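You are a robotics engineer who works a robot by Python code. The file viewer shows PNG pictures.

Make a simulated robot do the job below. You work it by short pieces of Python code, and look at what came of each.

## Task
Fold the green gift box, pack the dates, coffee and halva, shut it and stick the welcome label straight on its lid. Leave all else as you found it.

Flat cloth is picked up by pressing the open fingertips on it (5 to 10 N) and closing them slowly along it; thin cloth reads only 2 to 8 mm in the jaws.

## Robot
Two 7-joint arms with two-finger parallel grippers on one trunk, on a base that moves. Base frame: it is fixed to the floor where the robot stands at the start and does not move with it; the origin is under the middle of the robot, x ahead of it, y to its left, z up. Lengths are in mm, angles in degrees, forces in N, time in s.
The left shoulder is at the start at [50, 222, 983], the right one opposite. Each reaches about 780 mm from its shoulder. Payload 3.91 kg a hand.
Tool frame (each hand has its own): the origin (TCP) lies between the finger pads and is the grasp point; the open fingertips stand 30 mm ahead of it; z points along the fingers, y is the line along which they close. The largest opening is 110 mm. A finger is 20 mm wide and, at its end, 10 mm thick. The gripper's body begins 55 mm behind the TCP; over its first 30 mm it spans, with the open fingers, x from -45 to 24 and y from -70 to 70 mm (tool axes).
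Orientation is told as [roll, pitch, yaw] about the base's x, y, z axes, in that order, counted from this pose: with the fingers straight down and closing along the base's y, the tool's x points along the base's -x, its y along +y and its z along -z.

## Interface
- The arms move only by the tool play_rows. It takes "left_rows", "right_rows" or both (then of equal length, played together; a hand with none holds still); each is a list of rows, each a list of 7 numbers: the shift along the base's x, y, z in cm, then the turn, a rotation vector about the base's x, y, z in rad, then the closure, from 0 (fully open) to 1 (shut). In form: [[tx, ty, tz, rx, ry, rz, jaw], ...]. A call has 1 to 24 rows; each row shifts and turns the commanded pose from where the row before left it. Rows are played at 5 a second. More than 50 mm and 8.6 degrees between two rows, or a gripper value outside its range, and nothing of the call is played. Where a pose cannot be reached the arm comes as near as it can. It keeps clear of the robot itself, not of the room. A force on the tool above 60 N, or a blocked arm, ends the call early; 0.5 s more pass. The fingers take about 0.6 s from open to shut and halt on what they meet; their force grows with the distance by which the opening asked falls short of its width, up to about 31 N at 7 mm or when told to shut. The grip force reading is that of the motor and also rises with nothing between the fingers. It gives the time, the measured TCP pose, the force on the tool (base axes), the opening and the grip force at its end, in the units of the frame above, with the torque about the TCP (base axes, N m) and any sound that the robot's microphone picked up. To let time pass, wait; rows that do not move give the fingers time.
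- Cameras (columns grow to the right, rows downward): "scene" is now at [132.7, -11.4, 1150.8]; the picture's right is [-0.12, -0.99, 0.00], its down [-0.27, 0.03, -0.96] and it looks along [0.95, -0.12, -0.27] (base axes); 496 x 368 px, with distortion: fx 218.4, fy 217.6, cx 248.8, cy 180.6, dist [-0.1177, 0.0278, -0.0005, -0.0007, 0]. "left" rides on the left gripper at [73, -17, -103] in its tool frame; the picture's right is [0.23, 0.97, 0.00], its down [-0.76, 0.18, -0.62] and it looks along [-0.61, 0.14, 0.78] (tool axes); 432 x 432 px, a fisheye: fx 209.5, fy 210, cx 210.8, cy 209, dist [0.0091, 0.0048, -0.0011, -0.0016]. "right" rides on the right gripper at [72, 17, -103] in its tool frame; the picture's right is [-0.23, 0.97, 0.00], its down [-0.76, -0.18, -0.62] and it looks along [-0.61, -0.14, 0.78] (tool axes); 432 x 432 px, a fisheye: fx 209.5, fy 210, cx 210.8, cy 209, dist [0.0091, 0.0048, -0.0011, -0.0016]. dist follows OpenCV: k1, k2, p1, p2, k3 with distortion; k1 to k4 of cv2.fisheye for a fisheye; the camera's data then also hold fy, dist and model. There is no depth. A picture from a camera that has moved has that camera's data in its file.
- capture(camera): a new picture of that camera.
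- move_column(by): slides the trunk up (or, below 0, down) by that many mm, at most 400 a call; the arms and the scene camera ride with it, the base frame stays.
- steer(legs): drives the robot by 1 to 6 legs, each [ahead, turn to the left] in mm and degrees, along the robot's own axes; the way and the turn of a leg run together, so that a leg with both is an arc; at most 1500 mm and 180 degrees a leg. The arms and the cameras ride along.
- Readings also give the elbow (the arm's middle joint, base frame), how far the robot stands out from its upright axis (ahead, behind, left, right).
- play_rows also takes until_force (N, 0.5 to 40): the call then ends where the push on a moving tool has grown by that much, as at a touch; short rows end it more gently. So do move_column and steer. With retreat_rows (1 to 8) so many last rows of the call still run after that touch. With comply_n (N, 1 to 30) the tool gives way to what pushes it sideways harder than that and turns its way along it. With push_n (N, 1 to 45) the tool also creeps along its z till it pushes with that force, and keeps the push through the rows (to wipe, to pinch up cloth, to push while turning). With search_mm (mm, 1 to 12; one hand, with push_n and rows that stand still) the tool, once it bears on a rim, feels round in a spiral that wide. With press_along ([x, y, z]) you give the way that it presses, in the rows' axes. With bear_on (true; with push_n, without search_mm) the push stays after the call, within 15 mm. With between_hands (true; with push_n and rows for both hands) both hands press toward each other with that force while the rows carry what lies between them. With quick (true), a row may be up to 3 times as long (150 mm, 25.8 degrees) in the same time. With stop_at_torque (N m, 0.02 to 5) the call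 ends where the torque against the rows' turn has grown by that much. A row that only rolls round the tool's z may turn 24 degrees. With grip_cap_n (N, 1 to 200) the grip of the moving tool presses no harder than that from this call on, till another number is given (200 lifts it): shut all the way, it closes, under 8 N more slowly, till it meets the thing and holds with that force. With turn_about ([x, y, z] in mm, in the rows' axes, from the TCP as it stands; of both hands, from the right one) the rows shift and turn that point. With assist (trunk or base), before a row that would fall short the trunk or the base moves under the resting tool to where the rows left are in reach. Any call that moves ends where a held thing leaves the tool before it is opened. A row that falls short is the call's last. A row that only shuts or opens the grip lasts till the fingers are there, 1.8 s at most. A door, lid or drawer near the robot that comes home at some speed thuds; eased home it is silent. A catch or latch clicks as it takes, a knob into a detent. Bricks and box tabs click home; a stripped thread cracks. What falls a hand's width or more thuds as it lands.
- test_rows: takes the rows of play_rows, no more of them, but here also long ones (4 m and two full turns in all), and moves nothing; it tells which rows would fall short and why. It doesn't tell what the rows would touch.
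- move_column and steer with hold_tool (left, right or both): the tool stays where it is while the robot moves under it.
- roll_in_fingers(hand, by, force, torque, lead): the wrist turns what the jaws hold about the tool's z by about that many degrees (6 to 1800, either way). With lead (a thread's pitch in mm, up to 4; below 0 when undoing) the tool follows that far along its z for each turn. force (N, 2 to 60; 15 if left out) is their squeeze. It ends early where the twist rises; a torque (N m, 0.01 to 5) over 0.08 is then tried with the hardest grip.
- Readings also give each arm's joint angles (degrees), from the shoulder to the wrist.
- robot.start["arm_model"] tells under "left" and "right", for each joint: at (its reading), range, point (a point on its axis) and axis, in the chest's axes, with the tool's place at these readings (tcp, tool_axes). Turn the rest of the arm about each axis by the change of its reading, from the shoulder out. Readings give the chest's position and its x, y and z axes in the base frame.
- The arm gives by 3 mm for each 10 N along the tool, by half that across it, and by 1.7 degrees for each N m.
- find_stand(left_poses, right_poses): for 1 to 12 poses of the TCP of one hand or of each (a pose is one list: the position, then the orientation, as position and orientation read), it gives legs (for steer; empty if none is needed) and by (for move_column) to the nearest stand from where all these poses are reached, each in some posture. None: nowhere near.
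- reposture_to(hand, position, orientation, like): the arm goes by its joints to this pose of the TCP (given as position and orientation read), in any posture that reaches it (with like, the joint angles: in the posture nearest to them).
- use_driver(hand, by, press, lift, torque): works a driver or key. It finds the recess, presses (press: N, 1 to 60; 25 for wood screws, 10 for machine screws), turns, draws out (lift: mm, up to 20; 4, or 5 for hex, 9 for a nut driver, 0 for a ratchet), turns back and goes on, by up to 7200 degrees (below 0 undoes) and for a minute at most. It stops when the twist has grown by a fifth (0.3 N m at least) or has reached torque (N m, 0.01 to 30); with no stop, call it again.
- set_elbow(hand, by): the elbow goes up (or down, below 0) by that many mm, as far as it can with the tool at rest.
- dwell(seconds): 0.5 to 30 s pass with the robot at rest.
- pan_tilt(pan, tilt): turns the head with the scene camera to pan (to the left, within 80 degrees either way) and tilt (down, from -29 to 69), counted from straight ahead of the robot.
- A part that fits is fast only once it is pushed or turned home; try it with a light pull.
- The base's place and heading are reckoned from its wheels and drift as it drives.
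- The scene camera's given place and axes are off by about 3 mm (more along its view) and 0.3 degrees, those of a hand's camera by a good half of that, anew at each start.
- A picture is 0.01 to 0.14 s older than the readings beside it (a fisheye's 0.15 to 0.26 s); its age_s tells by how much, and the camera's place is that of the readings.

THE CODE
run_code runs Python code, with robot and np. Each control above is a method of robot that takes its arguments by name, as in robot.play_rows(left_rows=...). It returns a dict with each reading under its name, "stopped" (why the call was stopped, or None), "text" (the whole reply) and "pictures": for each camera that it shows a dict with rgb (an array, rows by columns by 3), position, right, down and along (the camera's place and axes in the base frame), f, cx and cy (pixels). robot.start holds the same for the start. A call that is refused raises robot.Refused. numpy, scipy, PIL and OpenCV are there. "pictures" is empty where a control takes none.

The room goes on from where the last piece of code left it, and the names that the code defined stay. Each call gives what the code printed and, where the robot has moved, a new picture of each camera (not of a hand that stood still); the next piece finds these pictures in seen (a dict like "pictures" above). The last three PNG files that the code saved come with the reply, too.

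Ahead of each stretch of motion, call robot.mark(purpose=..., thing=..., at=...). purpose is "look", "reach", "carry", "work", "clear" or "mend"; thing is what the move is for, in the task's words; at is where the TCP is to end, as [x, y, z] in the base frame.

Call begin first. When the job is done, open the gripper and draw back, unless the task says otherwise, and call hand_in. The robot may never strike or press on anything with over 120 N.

Request:
begin()

```text
The code runs in /workdir/runs/start0.
t: 0.0
left_position: [374.8, 148.0, 1134.8]
left_orientation: [0.0, 0.0, 0.2]
left_contact_force: [0.2, 0.5, 0.1]
left_ft_torque: [-0.01, 0.01, 0.03]
left_width: 110.2
left_grip_force: 0.0
left_joint angles: [141.0, 29.5, -97.3, 78.8, -48.0, 115.2, -123.8]
left_elbow: [221.9, 348.6, 1188.3]
right_position: [347.2, -205.7, 1126.0]
right_orientation: [0.1, 0.0, -0.1]
right_contact_force: [-0.4, -0.2, -0.7]
right_ft_torque: [0.04, 0.02, 0.01]
right_width: 110.0
right_grip_force: 0.1
right_joint angles: [147.2, 40.5, -103.0, 88.6, -45.9, 115.2, -126.8]
right_elbow: [183.8, -399.1, 1180.2]
trunk travel left (down, up): [-225.0, 257.0]
robot x, y, heading: [-1.6, 2.9, 0.0]
stands out: [423.0, 293.0, 418.0, 469.0]
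chest position: [1.3, 1.6, 983.8]
chest axes: [[1.0, 0.0, 0.0], [0.0, 1.0, 0.0], [0.0, 0.0, 1.0]]
head pan, tilt: [-7.0, 15.9]
at 0 s; pictures: scene, right, left
```

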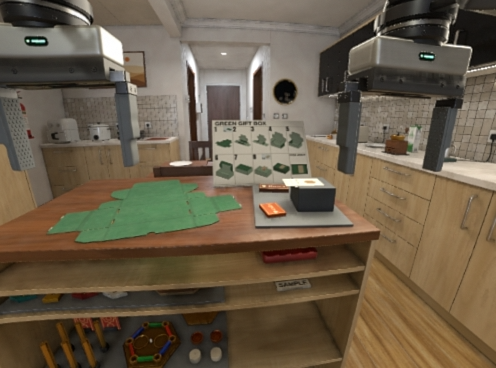

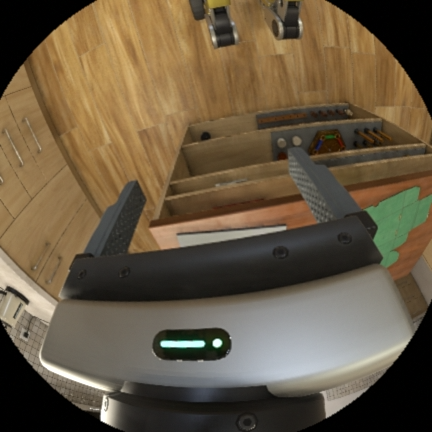

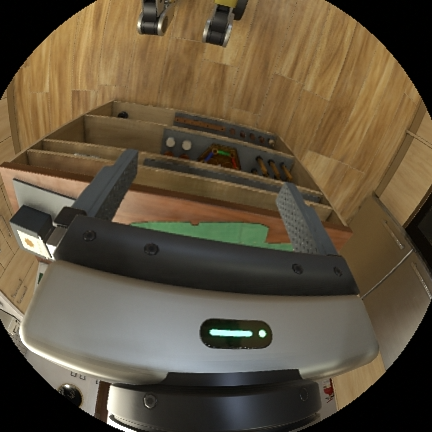

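```python
import numpy as np, cv2
from PIL import Image
print(robot.start.keys())
for k,v in robot.start.items():
    if k not in('pictures','text'): print(k, v)
p=robot.start['pictures']['scene']
print({k:v for k,v in p.items() if k!='rgb'})
def save(name, rgb, box=None, s=3):
    im=Image.fromarray(np.asarray(rgb).astype(np.uint8))
    if box: im=im.crop(box)
    im=im.resize((int(im.width*s),int(im.height*s)),Image.BICUBIC)
    im.save(name)
save('a.png',p['rgb'],(20,100,400,300),4)
save('b.png',p['rgb'],(200,110,320,200),10)
```

```text
dict_keys(['stopped', 'text', 't', 'left_position', 'left_orientation', 'left_contact_force', 'left_ft_torque', 'left_width', 'left_grip_force', 'left_joint angles', 'left_elbow', 'right_position', 'right_orientation', 'right_contact_force', 'right_ft_torque', 'right_width', 'right_grip_force', 'right_joint angles', 'right_elbow', 'trunk travel left (down, up)', 'robot x, y, heading', 'stands out', 'chest position', 'chest axes', 'head pan, tilt', 'pictures', 'arm_model'])
stopped None
t 0.0
left_position [374.8, 148.0, 1134.8]
left_orientation [0.0, 0.0, 0.2]
left_contact_force [0.2, 0.5, 0.1]
left_ft_torque [-0.01, 0.01, 0.03]
left_width 110.2
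left_grip_force 0.0
left_joint angles [141.0, 29.5, -97.3, 78.8, -48.0, 115.2, -123.8]
left_elbow [221.9, 348.6, 1188.3]
right_position [347.2, -205.7, 1126.0]
right_orientation [0.1, 0.0, -0.1]
right_contact_force [-0.4, -0.2, -0.7]
right_ft_torque [0.04, 0.02, 0.01]
right_width 110.0
right_grip_force 0.1
right_joint angles [147.2, 40.5, -103.0, 88.6, -45.9, 115.2, -126.8]
right_elbow [183.8, -399.1, 1180.2]
trunk travel left (down, up) [-225.0, 257.0]
robot x, y, heading [-1.6, 2.9, 0.0]
stands out [423.0, 293.0, 418.0, 469.0]
chest position [1.3, 1.6, 983.8]
chest axes [[1.0, 0.0, 0.0], [0.0, 1.0, 0.0], [0.0, 0.0, 1.0]]
head pan, tilt [-7.0, 15.9]
arm_model {'left': {'at': [141.01, 29.46, -97.27, 78.76, -48.03, 115.16, -123.79], 'range': [[-66.0, 170.0], [-23.0, 147.0], [-147.0, 147.0], [2.0, 144.0], [-164.0, 164.0], [-115.0, 115.0], [-172.0, 172.0]], 'point': [[50.0, 157.8, 0.0], [50.0, 222.2, 0.0], [98.9, 266.2, 60.4], [221.1, 351.3, 207.4], [276.8, 295.1, 258.8], [375.5, 148.0, 342.1], [375.6, 148.0, 287.1]], 'axis': [[0.0, -1.0, 0.0], [-0.7773, 0.0, 0.6291], [-0.5478, -0.4918, -0.6768], [0.7319, 0.1101, -0.6724], [-0.5042, 0.7513, -0.4258], [0.8302, 0.5575, 0.0005], [-0.0008, 0.0003, 1.0]], 'slides': [False, False, False, False, False, False, False], 'tcp': [375.7, 147.9, 152.1], 'tool_axes': [[-1.0, -0.0016, -0.0008], [-0.0016, 1.0, -0.0003], [0.0008, -0.0003, -1.0]]}, 'right': {'at': [147.22, 40.52, -103.03, 88.62, -45.9, 115.16, -126.76], 'range': [[-66.0, 170.0], [-23.0, 147.0], [-147.0, 147.0], [2.0, 144.0], [-164.0, 164.0], [-115.0, 115.0], [-172.0, 172.0]], 'point': [[50.0, -157.8, 0.0], [50.0, -222.2, 0.0], [86.7, -280.2, 57.1], [183.1, -400.8, 198.4], [241.0, -347.3, 250.2], [347.2, -205.4, 333.5], [347.1, -205.4, 278.5]], 'axis': [[0.0, -1.0, 0.0], [0.8408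, 0.0, -0.5414], [0.4115, -0.6497, 0.6392], [-0.7399, 0.1713, 0.6505], [0.542, 0.7247, 0.4255], [-0.8011, 0.5985, 0.001], [-0.0006, 0.0009, -1.0]], 'slides': [False, False, False, False, False, False, False], 'tcp': [347.1, -205.2, 143.5], 'tool_axes': [[-1.0, 0.0002, 0.0006], [0.0002, 1.0, 0.0009], [-0.0006, 0.0009, -1.0]]}}
{'position': array([ 132.7,  -11.4, 1150.8]), 'right': array([-0.1222, -0.9925,  0.    ]), 'down': array([-0.2722,  0.0335, -0.9616]), 'along': array([ 0.9544, -0.1175, -0.2743]), 'f': 218.4, 'cx': 248.8, 'cy': 180.6, 'fy': 217.6, 'dist': array([-0.1177,  0.0278, -0.0005, -0.0007,  0.    ]), 'model': 'radial', 'age_s': 0.035}
at 0 s; pictures: a.png, b.png
```

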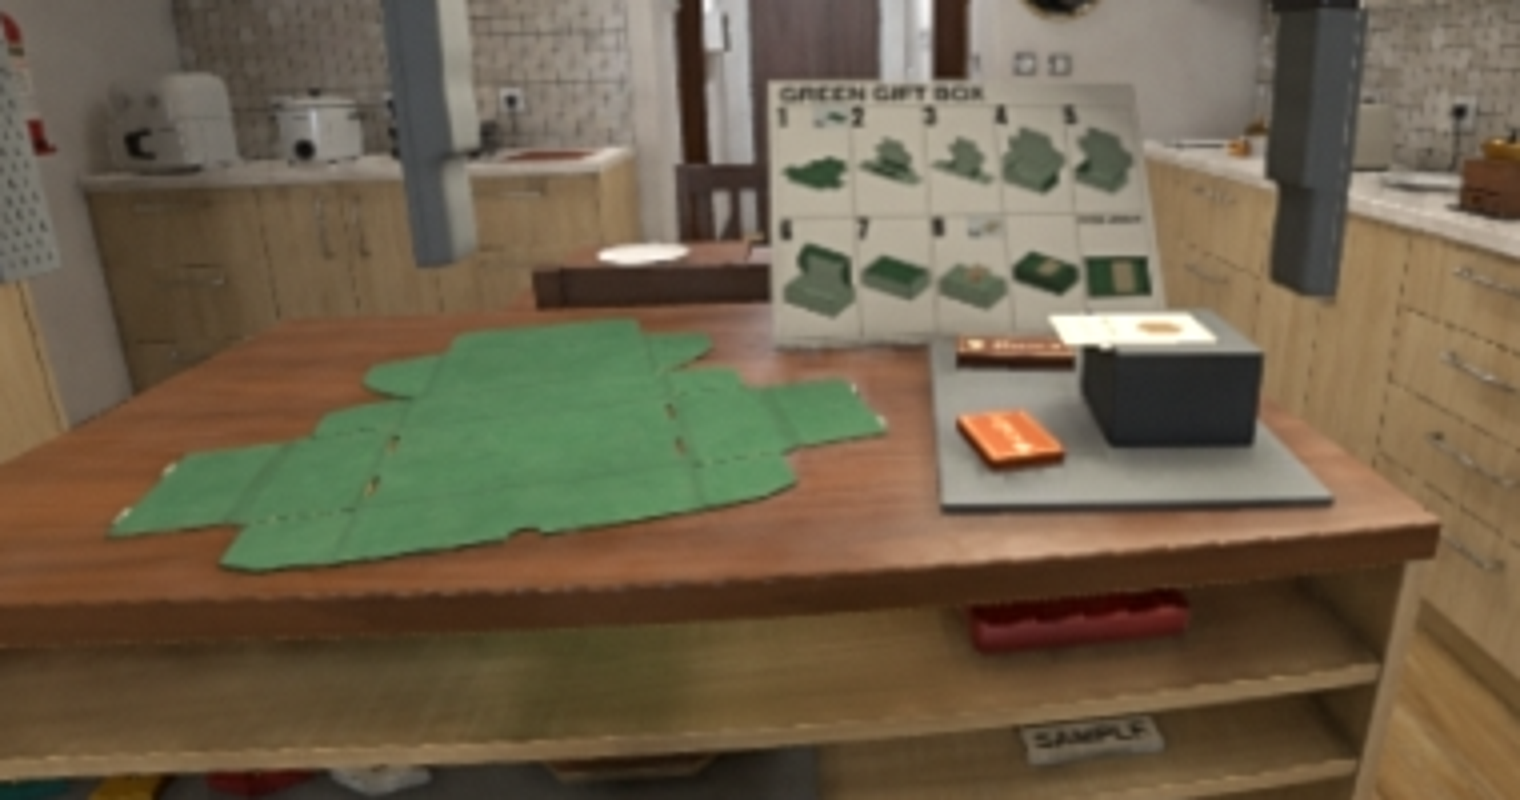

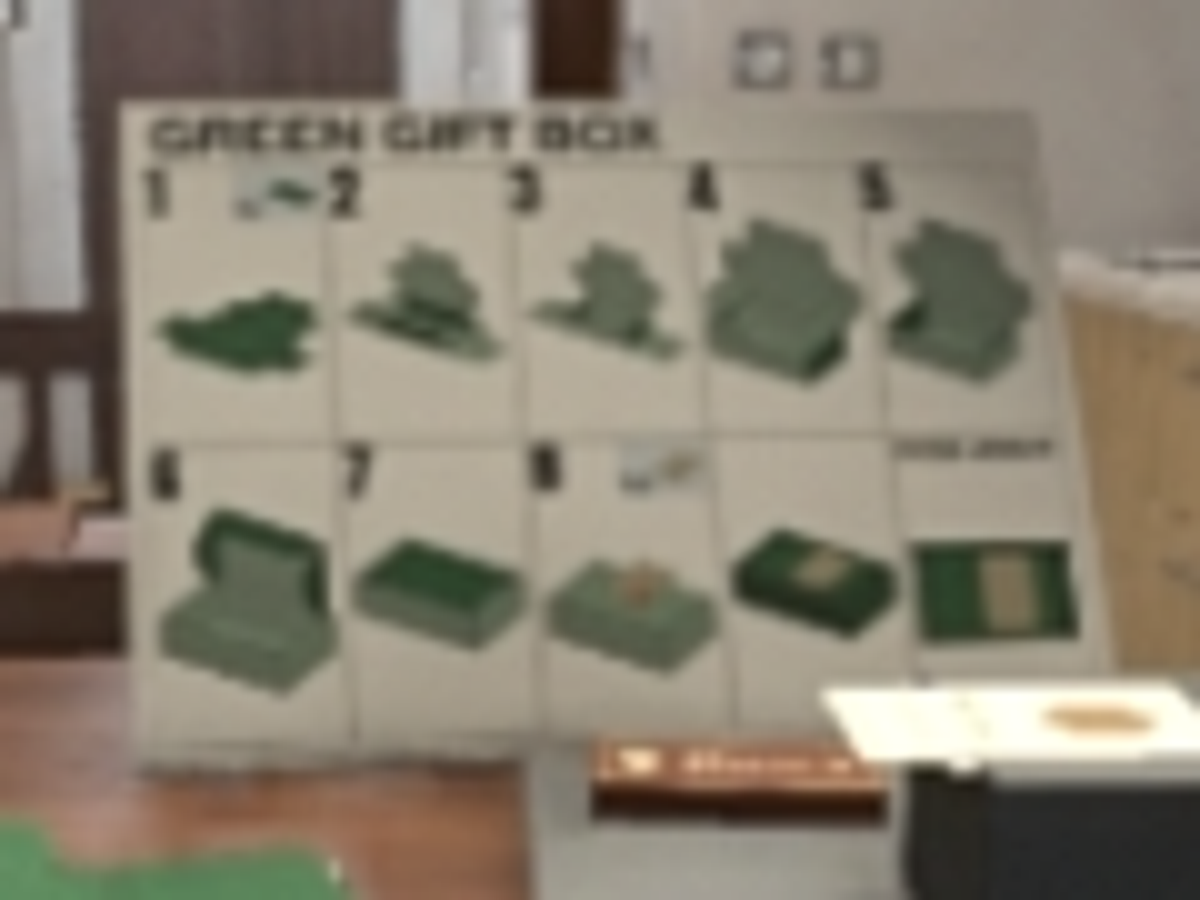

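```python
from scipy.spatial.transform import Rotation as Rot
def camR(p): return np.array([p['right'],p['down'],p['along']],float)
def K(p): return np.array([[p['f'],0,p['cx']],[0,p.get('fy',p['f']),p['cy']],[0,0,1.]])
def isfish(p): return 'fish' in p['model']
def ray(p,uv):
    uv=np.array(uv,float).reshape(-1,1,2)
    if isfish(p):
        x=(uv[:,0,0]-p['cx'])/p['f']; y=(uv[:,0,1]-p['cy'])/p['fy']; td=np.hypot(x,y); th=td.copy(); k=p['dist']
        for i in range(20): th=td/(1+k[0]*th**2+k[1]*th**4+k[2]*th**6+k[3]*th**8)
        s=np.sin(th)/np.maximum(td,1e-9); d=np.c_[x*s,y*s,np.cos(th)]
    else:
        n=cv2.undistortPointsIter(uv,K(p),np.array(p['dist']),None,None,(3,100,1e-9))[:,0]; d=np.c_[n,np.ones(len(n))]
    d=d@camR(p); return d/np.linalg.norm(d,axis=1)[:,None]
def proj(p,X):
    X=np.array(X,float).reshape(-1,3); c=(X-p['position'])@camR(p).T
    if isfish(p):
        r=np.hypot(c[:,0],c[:,1]); th=np.arctan2(r,c[:,2]); k=p['dist']; td=th*(1+k[0]*th**2+k[1]*th**4+k[2]*th**6+k[3]*th**8)
        s=td/np.maximum(r,1e-9); return np.c_[p['f']*c[:,0]*s+p['cx'],p['fy']*c[:,1]*s+p['cy']]
    x=c[:,0]/c[:,2]; y=c[:,1]/c[:,2]; k1,k2,p1,p2,k3=p['dist']; r2=x*x+y*y; g=1+k1*r2+k2*r2**2+k3*r2**3
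    u=x*g+2*p1*x*y+p2*(r2+2*x*x); v=y*g+p1*(r2+2*y*y)+2*p2*x*y
    o=np.c_[p['f']*u+p['cx'],p['fy']*v+p['cy']]; o[c[:,2]<=0]=-1e4
    return o
def onz(p,uv,z):
    d=ray(p,uv); t=(z-p['position'][2])/d[:,2]; return p['position']+d*t[:,None]
def tri(*obs):
    A=np.zeros((3,3));b=np.zeros(3)
    for p,uv in obs:
        d=ray(p,uv)[0]; M=np.eye(3)-np.outer(d,d); A+=M; b+=M@p['position']
    X=np.linalg.solve(A,b); return X,[np.round(proj(p,X)[0]-uv,1) for p,uv in obs]
def ortho(p,z,x0,x1,y0,y1,s=2,name=None,grid=50):
    # top view: up = +x, left = +y
    xs=x1-np.arange(int((x1-x0)*s))/s; ys=y1-np.arange(int((y1-y0)*s))/s
    Xg,Yg=np.meshgrid(xs,ys,indexing='ij'); uv=proj(p,np.c_[Xg.ravel(),Yg.ravel(),np.full(Xg.size,z)]).astype(np.float32)
    im=cv2.remap(np.asarray(p['rgb']).astype(np.uint8),uv[:,0].reshape(Xg.shape),uv[:,1].reshape(Xg.shape),cv2.INTER_CUBIC)
    if grid:
        for x in np.arange(np.ceil(x0/grid)*grid,x1,grid):
            r=int((x1-x)*s); im[r,::6]=(255,255,0); cv2.putText(im,str(int(x)),(2,r-2),0,0.45,(255,255,0),1)
        for y in np.arange(np.ceil(y0/grid)*grid,y1,grid):
            c=min(int((y1-y)*s),im.shape[1]-1); im[::6,c]=(255,255,0); cv2.putText(im,str(int(y)),(c+2,12),0,0.45,(255,255,0),1)
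    if name: Image.fromarray(im).save(name)
    return im
S0=robot.start['pictures']
print(S0['left']['model'])
print(tri((S0['scene'],(379,231)),(S0['right'],(150,221))))
print(tri((S0['scene'],(353,224)),(S0['right'],(177,234))))
print(tri((S0['scene'],(255,226)),(S0['right'],(285,227))))
save('a.png',S0['right']['rgb'],(130,150,432,320),5)
save('b.png',S0['left']['rgb'],(0,130,360,300),4)
```

```text
fisheye
(array([ 540.20659332, -384.02051049,  893.0134239 ]), [array([1.6, 0.7]), array([1.5, 0.9])])
(array([ 589.7485399 , -339.84932926,  892.34852226]), [array([0.4, 0.2]), array([0.4, 0.2])])
(array([638.13301793, -90.16669445, 881.27793856]), [array([0.1, 0.1]), array([0.1, 0.1])])
at 0 s; pictures: a.png, b.png
```

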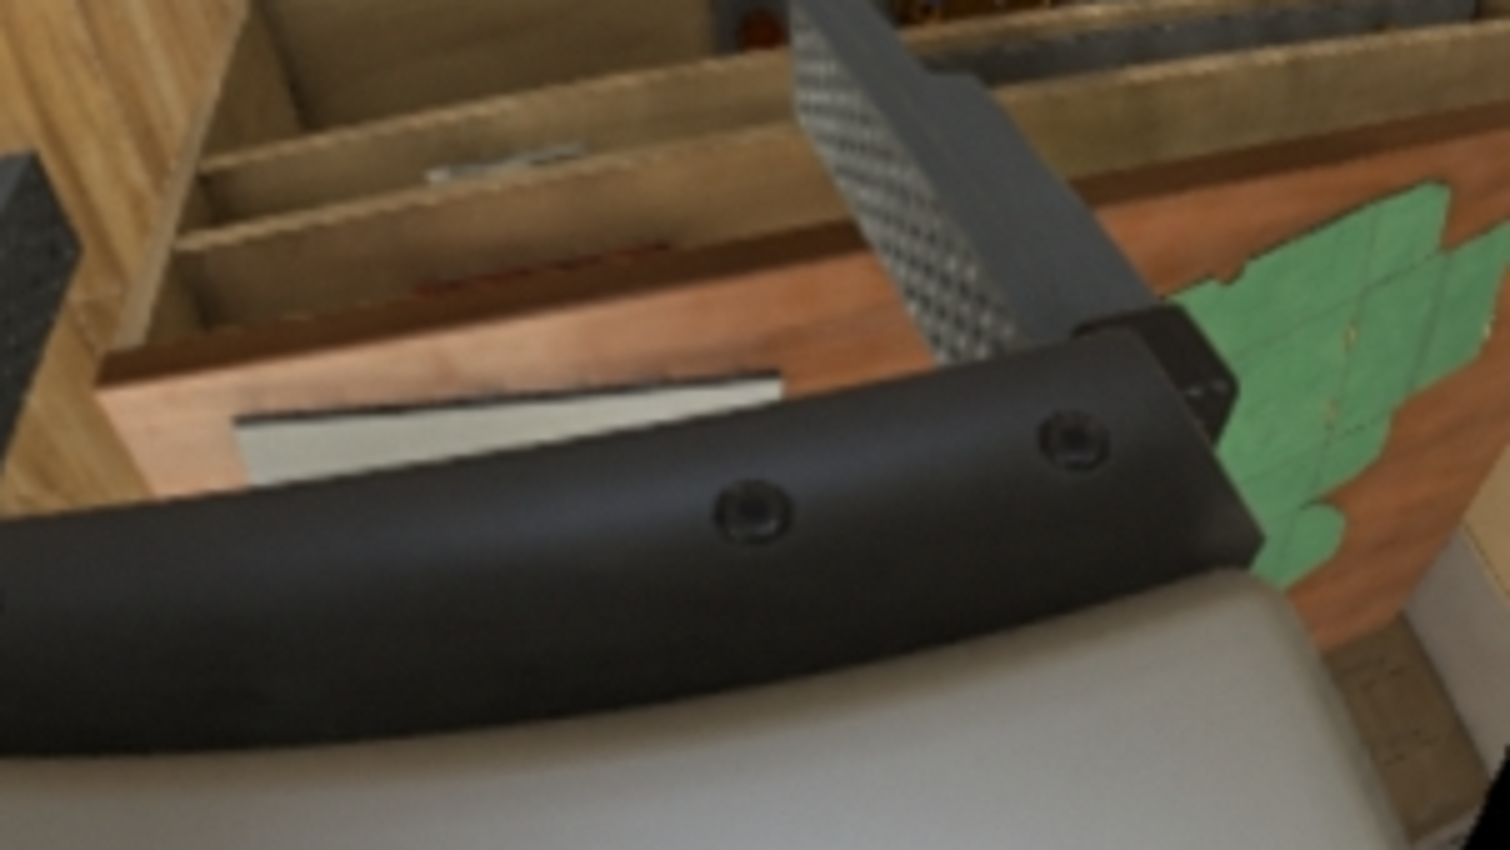

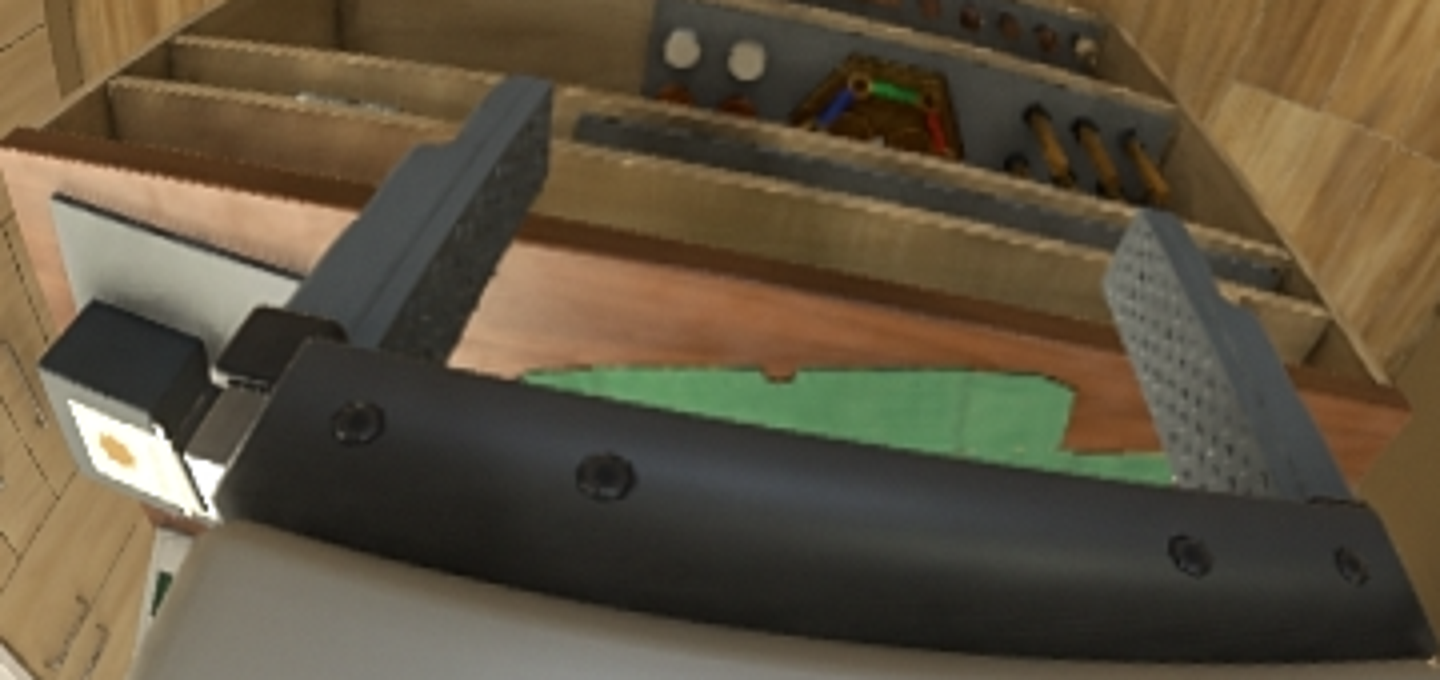

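```python
ortho(S0['scene'],890,480,1150,-450,550,s=1.4,name='a.png')
print(tri((S0['scene'],(151,232.5)),(S0['left'],(195,224)),(S0['right'],(375.5,205.5))))
print(tri((S0['scene'],(379,231)),(S0['right'],(150,226.5)),(S0['left'],(0.5,166.5))))
print(tri((S0['scene'],(353,224)),(S0['right'],(177,234.5)),(S0['left'],(13,179))))
print(tri((S0['scene'],(75,240.5)),(S0['right'],(420,187)),(S0['left'],(269,227.5))))
```

```text
(array([629.28397946, 171.40436609, 883.05672832]), [array([ 0.2, -0.4]), array([ 0.3, -0.2]), array([-0.1, -0.1])])
(array([ 572.08419484, -406.52107564,  873.37676601]), [array([-0.5,  0.7]), array([0.2, 1.1]), array([-0.4, -0.5])])
(array([ 597.8063017 , -343.84582016,  886.50586525]), [array([-0.3,  0.7]), array([0.2, 0.6]), array([-0.5, -0.1])])
(array([597.81200249, 343.6576982 , 885.94635804]), [array([ 0.1, -0.8]), array([-0.5, -0.1]), array([ 0.5, -0.4])])
at 0 s; pictures: a.png
```

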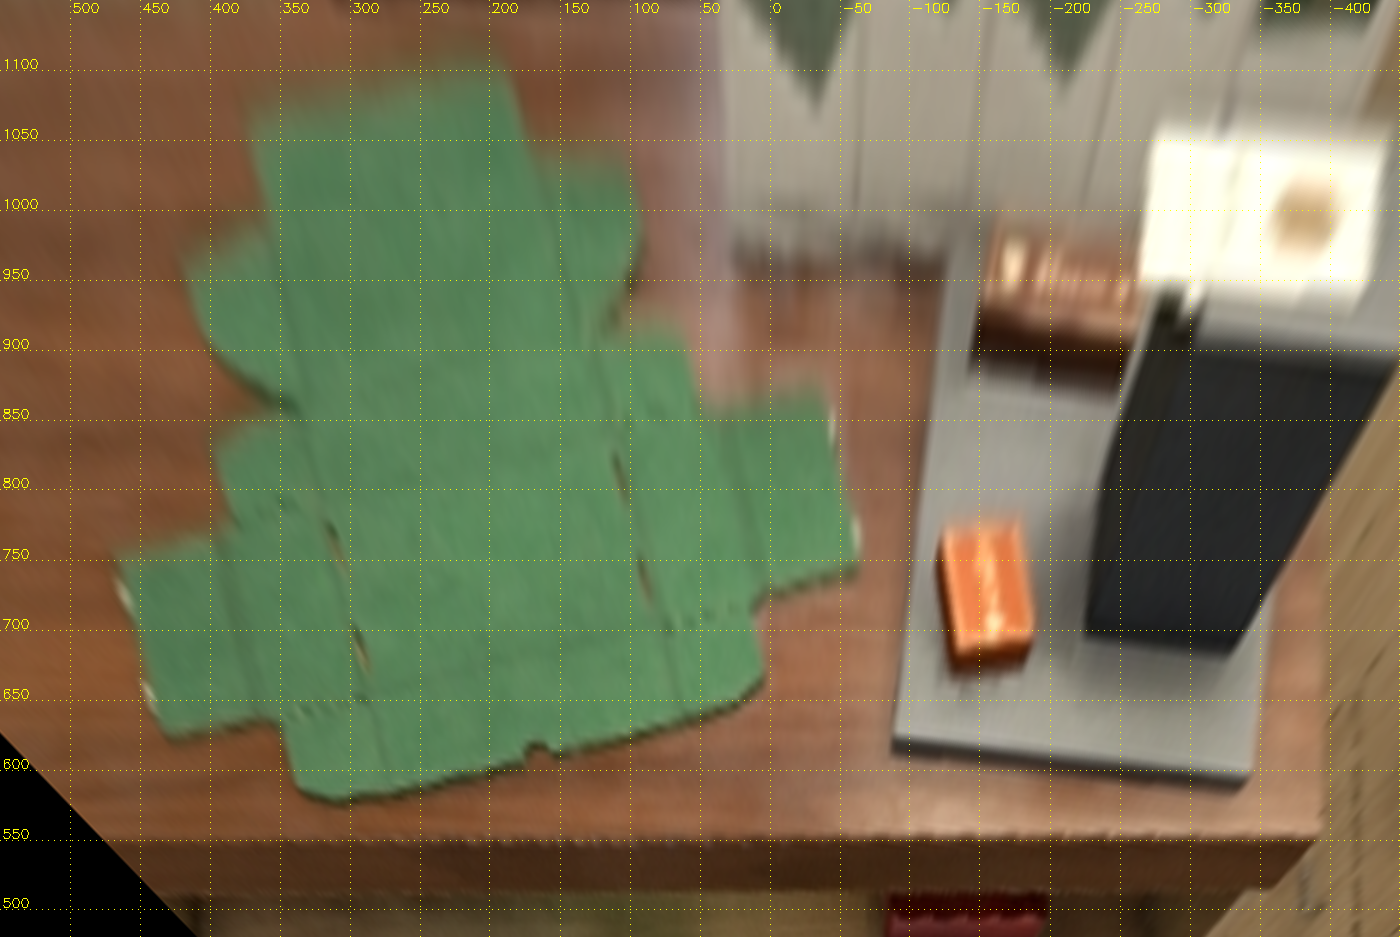

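```python
save('a.png',S0['right']['rgb'],(150,0,370,150),5)
save('b.png',S0['left']['rgb'],(90,0,310,150),5)
print(tri((S0['right'],(224,46)),(S0['left'],(151,35))))
print(tri((S0['right'],(289,39)),(S0['left'],(216,45))))
print(onz(S0['right'],[(190,122),(350,102)],0), onz(S0['left'],[(112,101),(275,121)],0))
print(tri((S0['right'],(190,122)),(S0['left'],(112,101))),tri((S0['right'],(350,102)),(S0['left'],(275,121))))
ortho(S0['scene'],881,480,1200,-450,550,s=1.4,name='c.png')
```

```text
(array([ 208.34888601, -120.29776134,  377.57456387]), [array([0.2, 1.2]), array([ 0.3, -1.1])])
(array([210.12297137, 129.68473201, 384.87464042]), [array([0.1, 0.9]), array([ 0.3, -0.9])])
[[ 562.37242306 -378.88466849    0.        ]
 [ 580.16779142  659.42158464    0.        ]] [[ 589.57404184 -416.58285698    0.        ]
 [ 512.23649585  579.41741501    0.        ]]
(array([ 547.23015016, -360.27885418,  123.63487586]), [array([0.6, 2.4]), array([ 0.4, -2.4])]) (array([489.47031066, 476.23178466, 271.72605779]), [array([ 0.7, -4.4]), array([-2.5,  4.1])])
at 0 s; pictures: a.png, b.png, c.png
```

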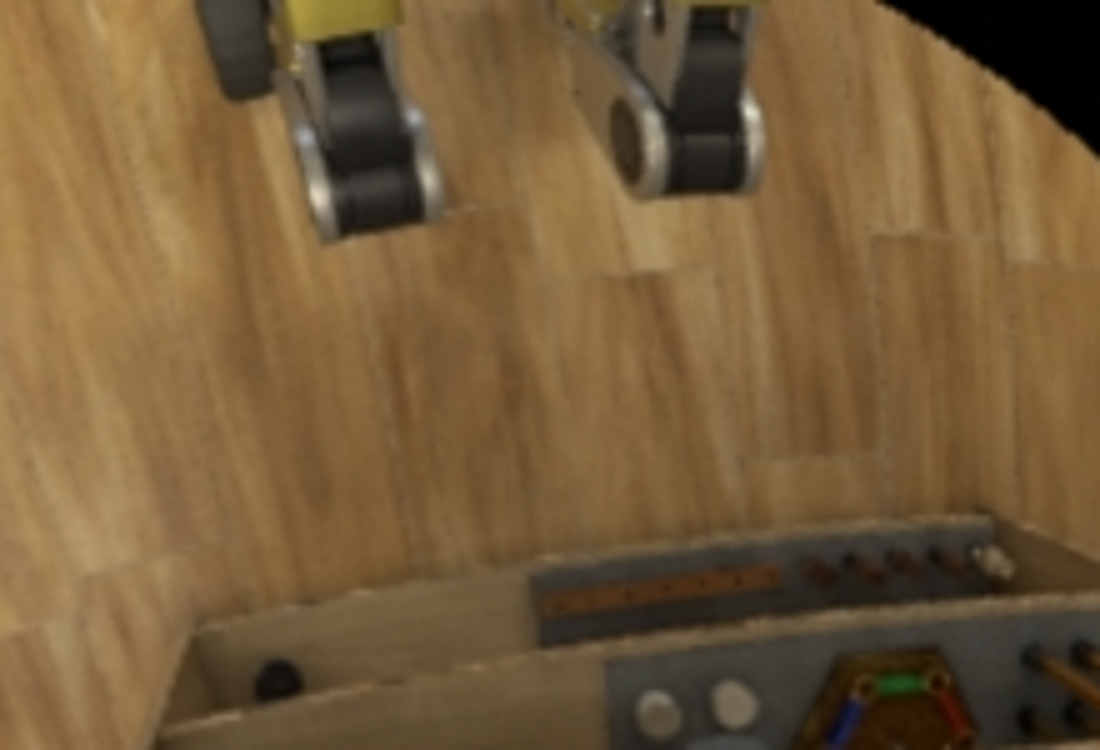

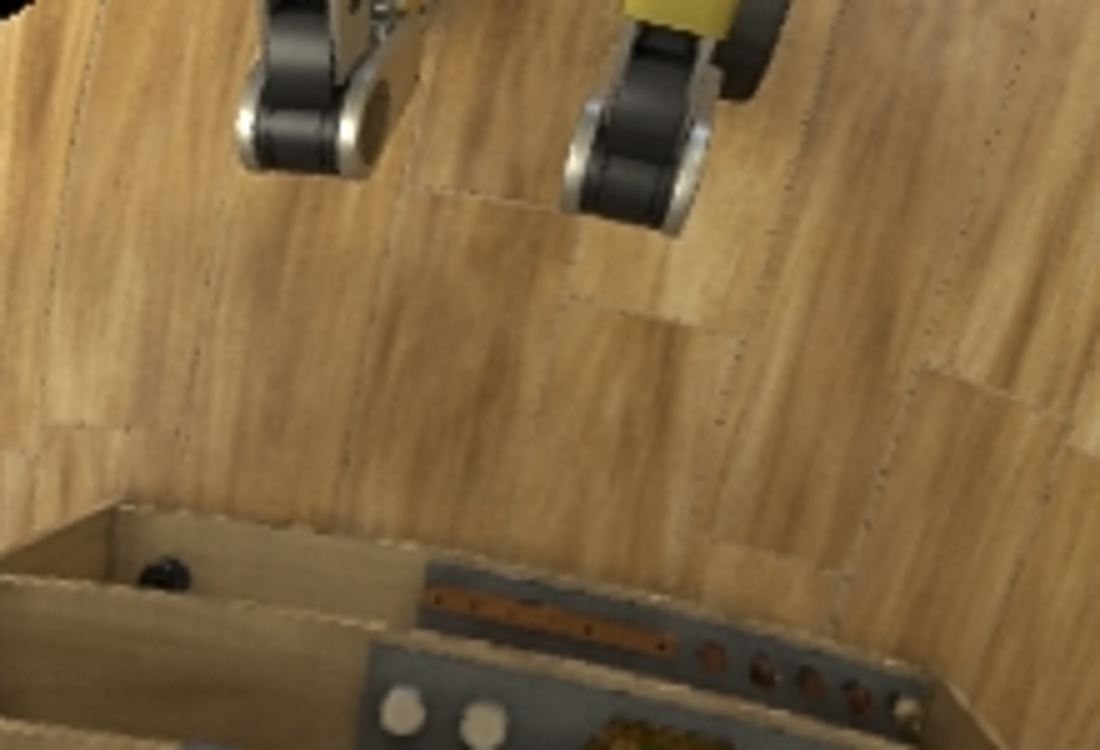

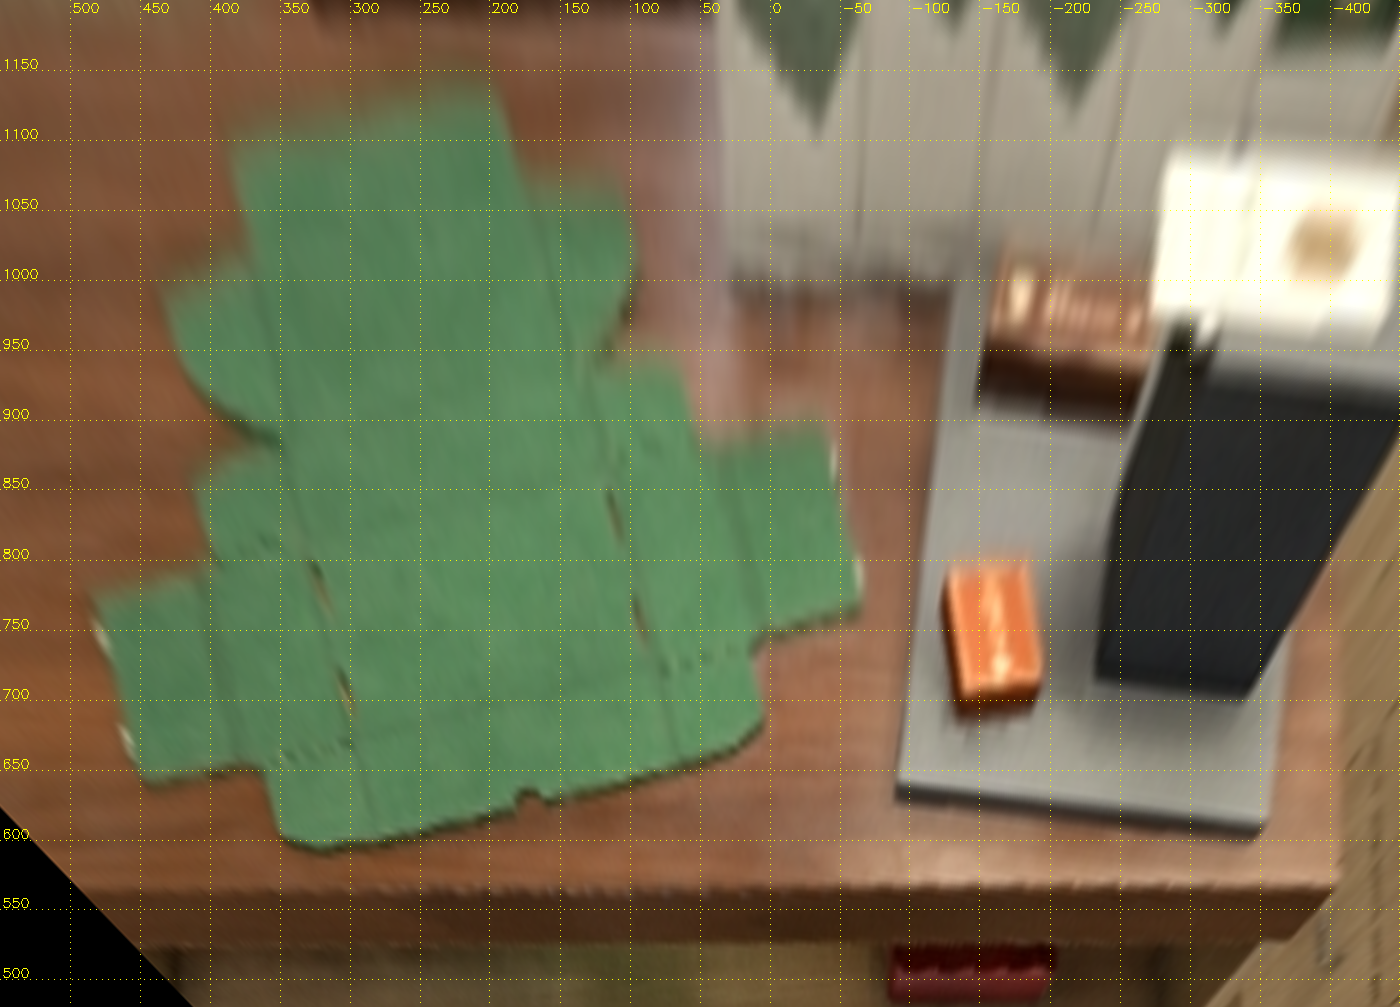

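```python
def brief(r):
    out=[]
    for k in r:
        if k in('text','pictures') : continue
        if any(s in k for s in('joint','elbow','chest axes')): continue
        out.append(f"{k}: {r[k]}")
    print('; '.join(out))
robot.mark(purpose="reach",thing="green gift box",at=[600,310,1335])
r=robot.move_column(by=200); brief(r)
r=robot.pan_tilt(pan=0,tilt=35); 
S1={c:robot.capture(camera=c)['pictures'][c] for c in('scene','left','right')}
ortho(S1['scene'],881,480,1200,-450,550,s=1.4,name='c.png')
```

```text
stopped: None; t: 3.0; left_position: [375.3, 148.4, 1334.9]; left_orientation: [0.0, 0.0, 0.2]; left_contact_force: [0.0, -0.6, 1.1]; left_ft_torque: [0.03, 0.03, -0.03]; left_width: 110.2; left_grip_force: 0.0; right_position: [347.0, -204.3, 1325.8]; right_orientation: [0.2, 0.1, -0.1]; right_contact_force: [-0.1, -0.5, 0.2]; right_ft_torque: [0.02, 0.02, -0.01]; right_width: 110.0; right_grip_force: 0.0; trunk travel left (down, up): [-425.0, 57.0]; robot x, y, heading: [-1.6, 2.9, 0.0]; stands out: [423.0, 293.0, 418.0, 469.0]; chest position: [0.5, -1.0, 1181.3]; head pan, tilt: [-7.0, 15.9]
at 4 s; pictures: scene, right, left, c.png
```

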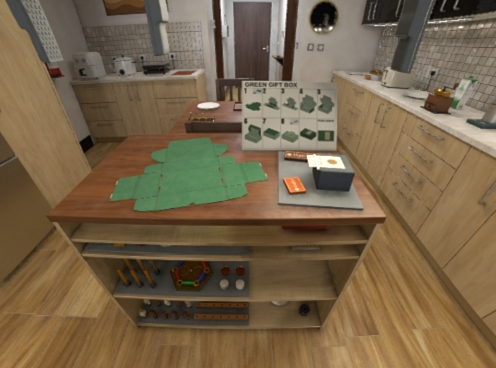

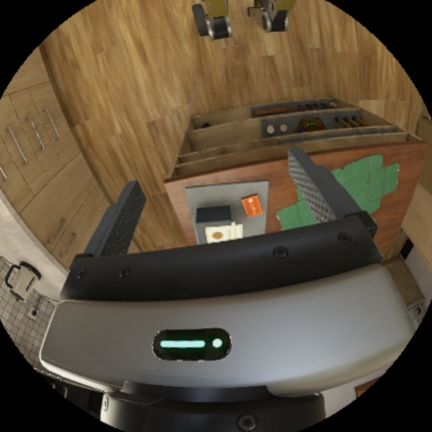

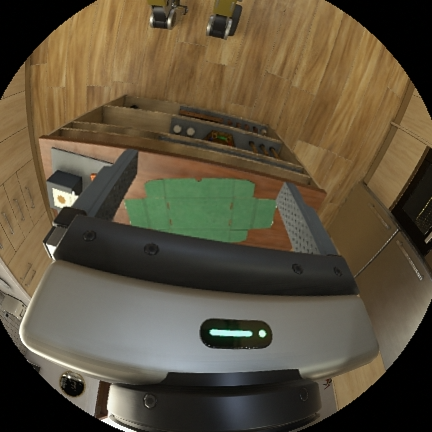

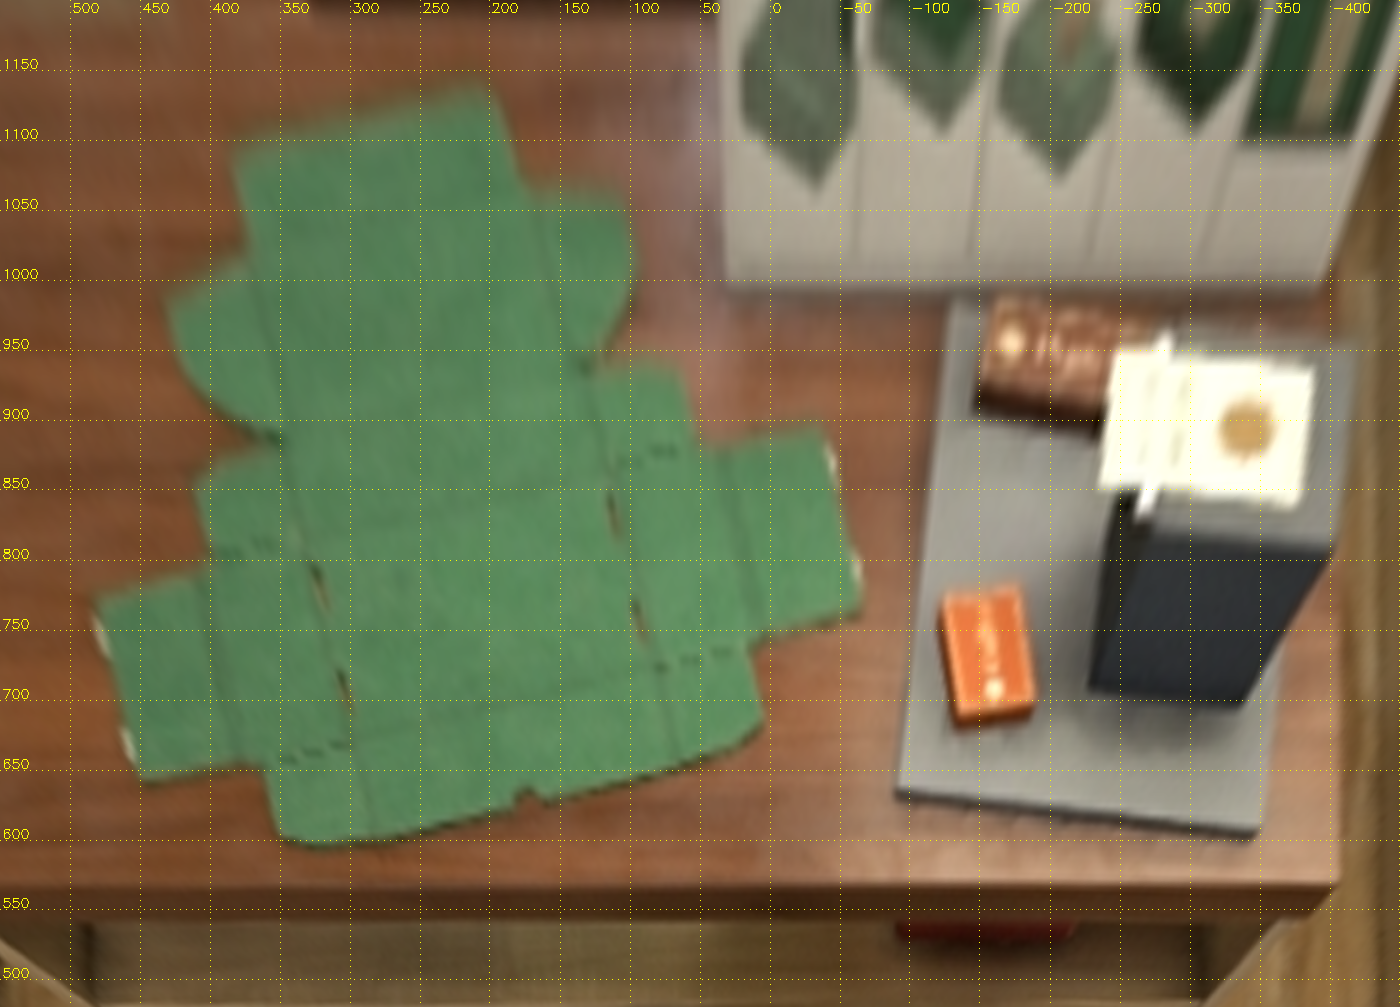

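```python
print(tri((S1['right'],(222,39)),(S1['left'],(160,28))), tri((S1['right'],(277,31)),(S1['left'],(220,37))))
robot.mark(purpose="reach",thing="green gift box",at=[600,310,1335])
r=robot.steer(legs=[[90,22],[195,-8]]); brief(r)
r=robot.pan_tilt(pan=0,tilt=48); 
def cap(*cs): return {c:robot.capture(camera=c)['pictures'][c] for c in (cs or ('scene','left','right'))}
S2=cap()
ortho(S2['scene'],881,520,1200,-450,550,s=1.5,name='c.png')
```

```text
(array([ 166.64461096, -114.11359824,  490.57373102]), [array([0.1, 0.7]), array([ 0.2, -0.6])]) (array([155.09517857, 136.50879953, 437.14570741]), [array([0. , 0.6]), array([ 0.2, -0.6])])
stopped: None; t: 7.6; left_position: [603.3, 309.0, 1334.5]; left_orientation: [0.1, -0.1, 13.6]; left_contact_force: [-0.6, -0.2, -0.1]; left_ft_torque: [-0.02, 0.02, 0.0]; left_width: 110.2; left_grip_force: 0.1; right_position: [657.4, -40.3, 1325.6]; right_orientation: [0.0, 0.0, 13.6]; right_contact_force: [0.8, 0.0, -0.3]; right_ft_torque: [0.0, 0.06, 0.0]; right_width: 110.0; right_grip_force: 0.0; trunk travel left (down, up): [-423.0, 59.0]; robot x, y, heading: [273.4, 73.5, 13.4]; stands out: [423.0, 293.0, 417.0, 469.0]; chest position: [271.6, 76.4, 1181.4]; head pan, tilt: [0.0, 34.9]
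at 9 s; pictures: scene, right, left, c.png
```

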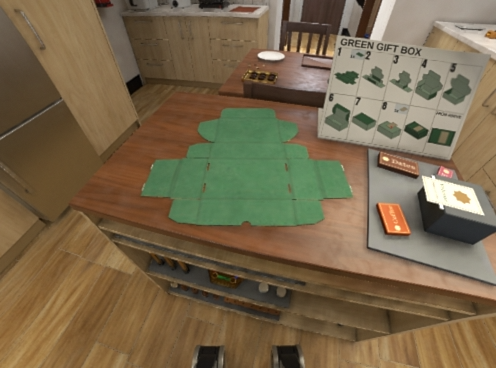

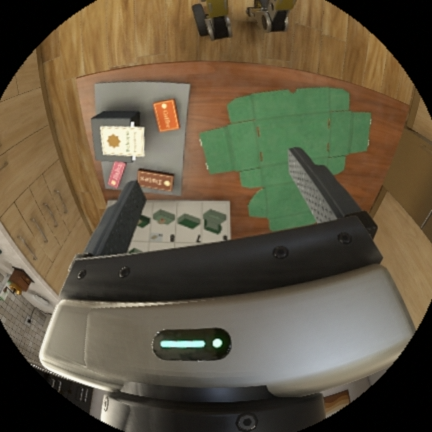

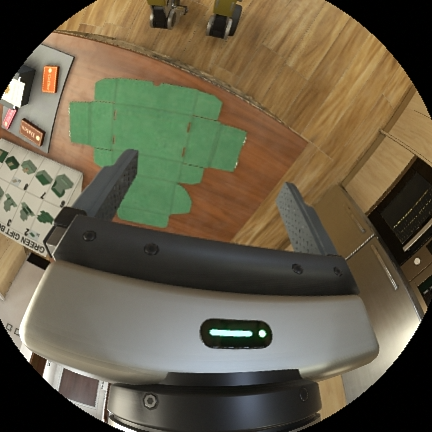

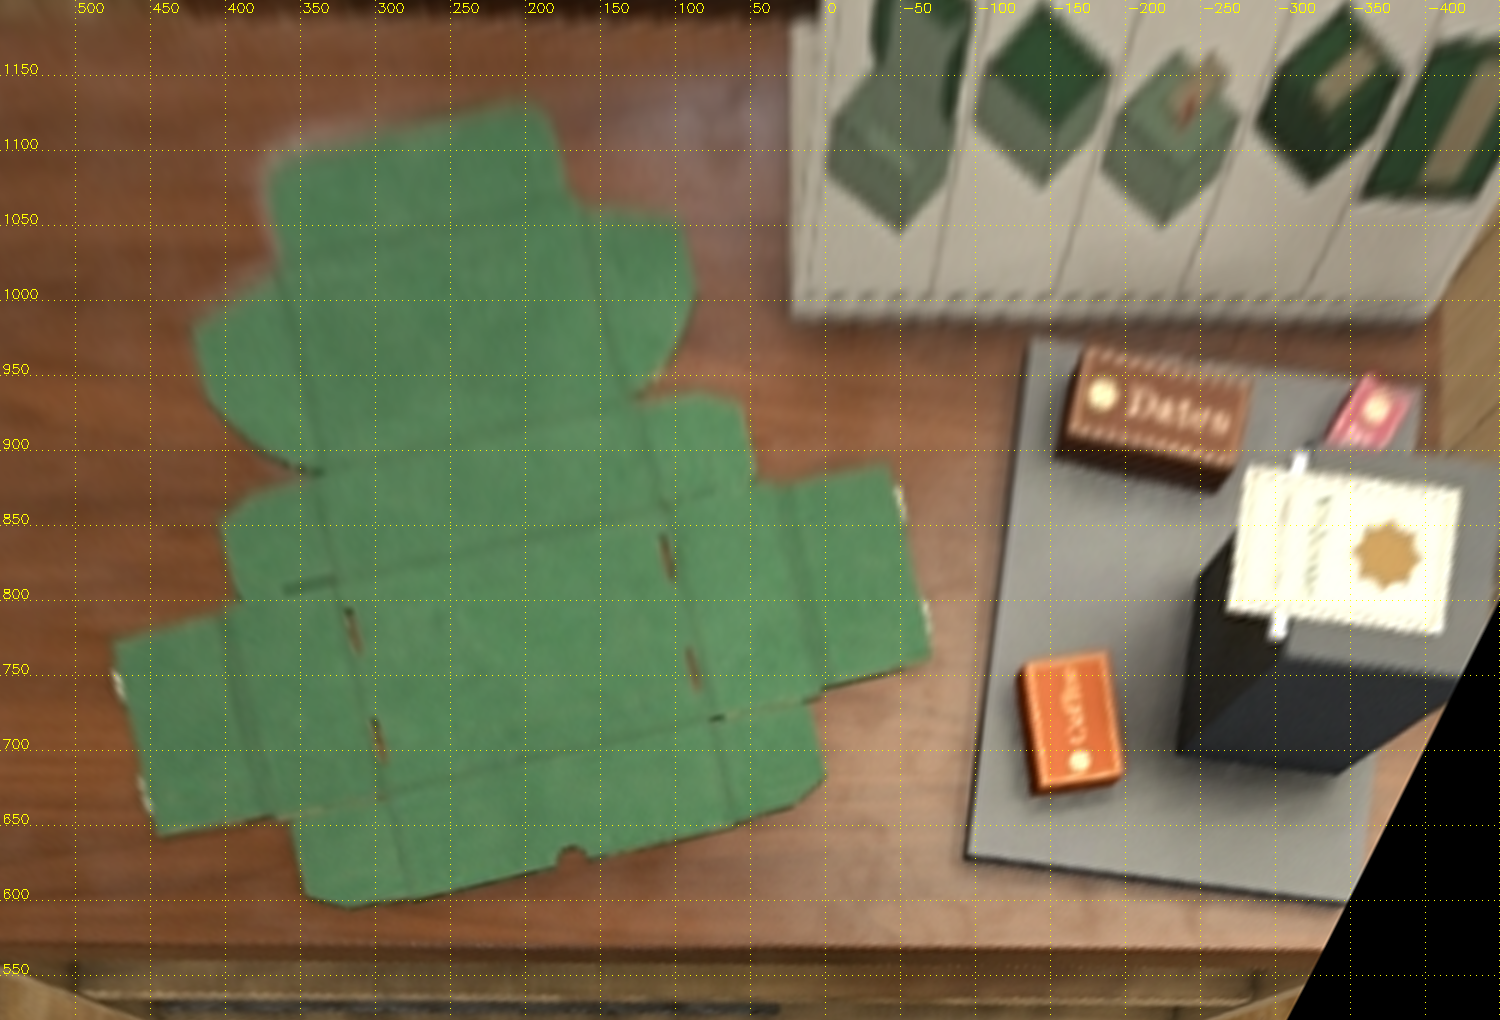

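```python
def capavg(c,n=8):
    ps=[robot.capture(camera=c)['pictures'][c] for i in range(n)]
    p=dict(ps[-1]); p['rgb']=np.clip(np.mean([np.asarray(q['rgb'],float) for q in ps],0),0,255).round().astype(np.uint8); return p
A2={c:capavg(c) for c in('scene','left','right')}
def planeview(p,O,ex,ey,a0,a1,b0,b1,s=2,name=None,grid=20,lab=True):
    # picture up = +ex, picture left = +ey
    O,ex,ey=map(lambda v:np.array(v,float),(O,ex,ey))
    xs=a1-np.arange(int((a1-a0)*s))/s; ys=b1-np.arange(int((b1-b0)*s))/s
    Xg,Yg=np.meshgrid(xs,ys,indexing='ij'); P=O+Xg.reshape(-1,1)*ex+Yg.reshape(-1,1)*ey
    uv=proj(p,P).astype(np.float32)
    im=cv2.remap(np.asarray(p['rgb']).astype(np.uint8),uv[:,0].reshape(Xg.shape),uv[:,1].reshape(Xg.shape),cv2.INTER_CUBIC)
    if grid:
        for x in np.arange(np.ceil(a0/grid)*grid,a1,grid):
            r=min(int((a1-x)*s),im.shape[0]-1); cv2.putText(im,str(int(x)),(2,r+4),0,0.4,(255,255,0),1)
            for y in np.arange(np.ceil(b0/grid)*grid,b1,grid):
                c=min(int((b1-y)*s),im.shape[1]-1); cv2.circle(im,(c,r),1,(255,255,0),-1)
        for y in np.arange(np.ceil(b0/grid)*grid,b1,grid):
            c=min(int((b1-y)*s),im.shape[1]-1); cv2.putText(im,str(int(y)),(c-12,12),0,0.4,(255,255,0),1)
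    if name: Image.fromarray(im).save(name)
    return im
th=np.radians(13.3); ex=[np.cos(th),np.sin(th),0]; ey=[-np.sin(th),np.cos(th),0]
O=[766,201,881]
planeview(A2['scene'],O,ex,ey,-170,390,-300,300,s=2.2,name='a.png')
planeview(A2['right'],O,ex,ey,-170,390,-300,300,s=2.2,name='b.png')
# card
c=np.float32([[337,34],[487,53],[452,160],[318,139]]); 
H=cv2.getPerspectiveTransform(c,np.float32([[0,0],[1500,0],[1500,1000],[0,1000]]))
Image.fromarray(cv2.warpPerspective(A2['scene']['rgb'],H,(1500,1000),flags=cv2.INTER_CUBIC)).save('c.png')
```

```text
at 9 s; pictures: a.png, b.png, c.png
```

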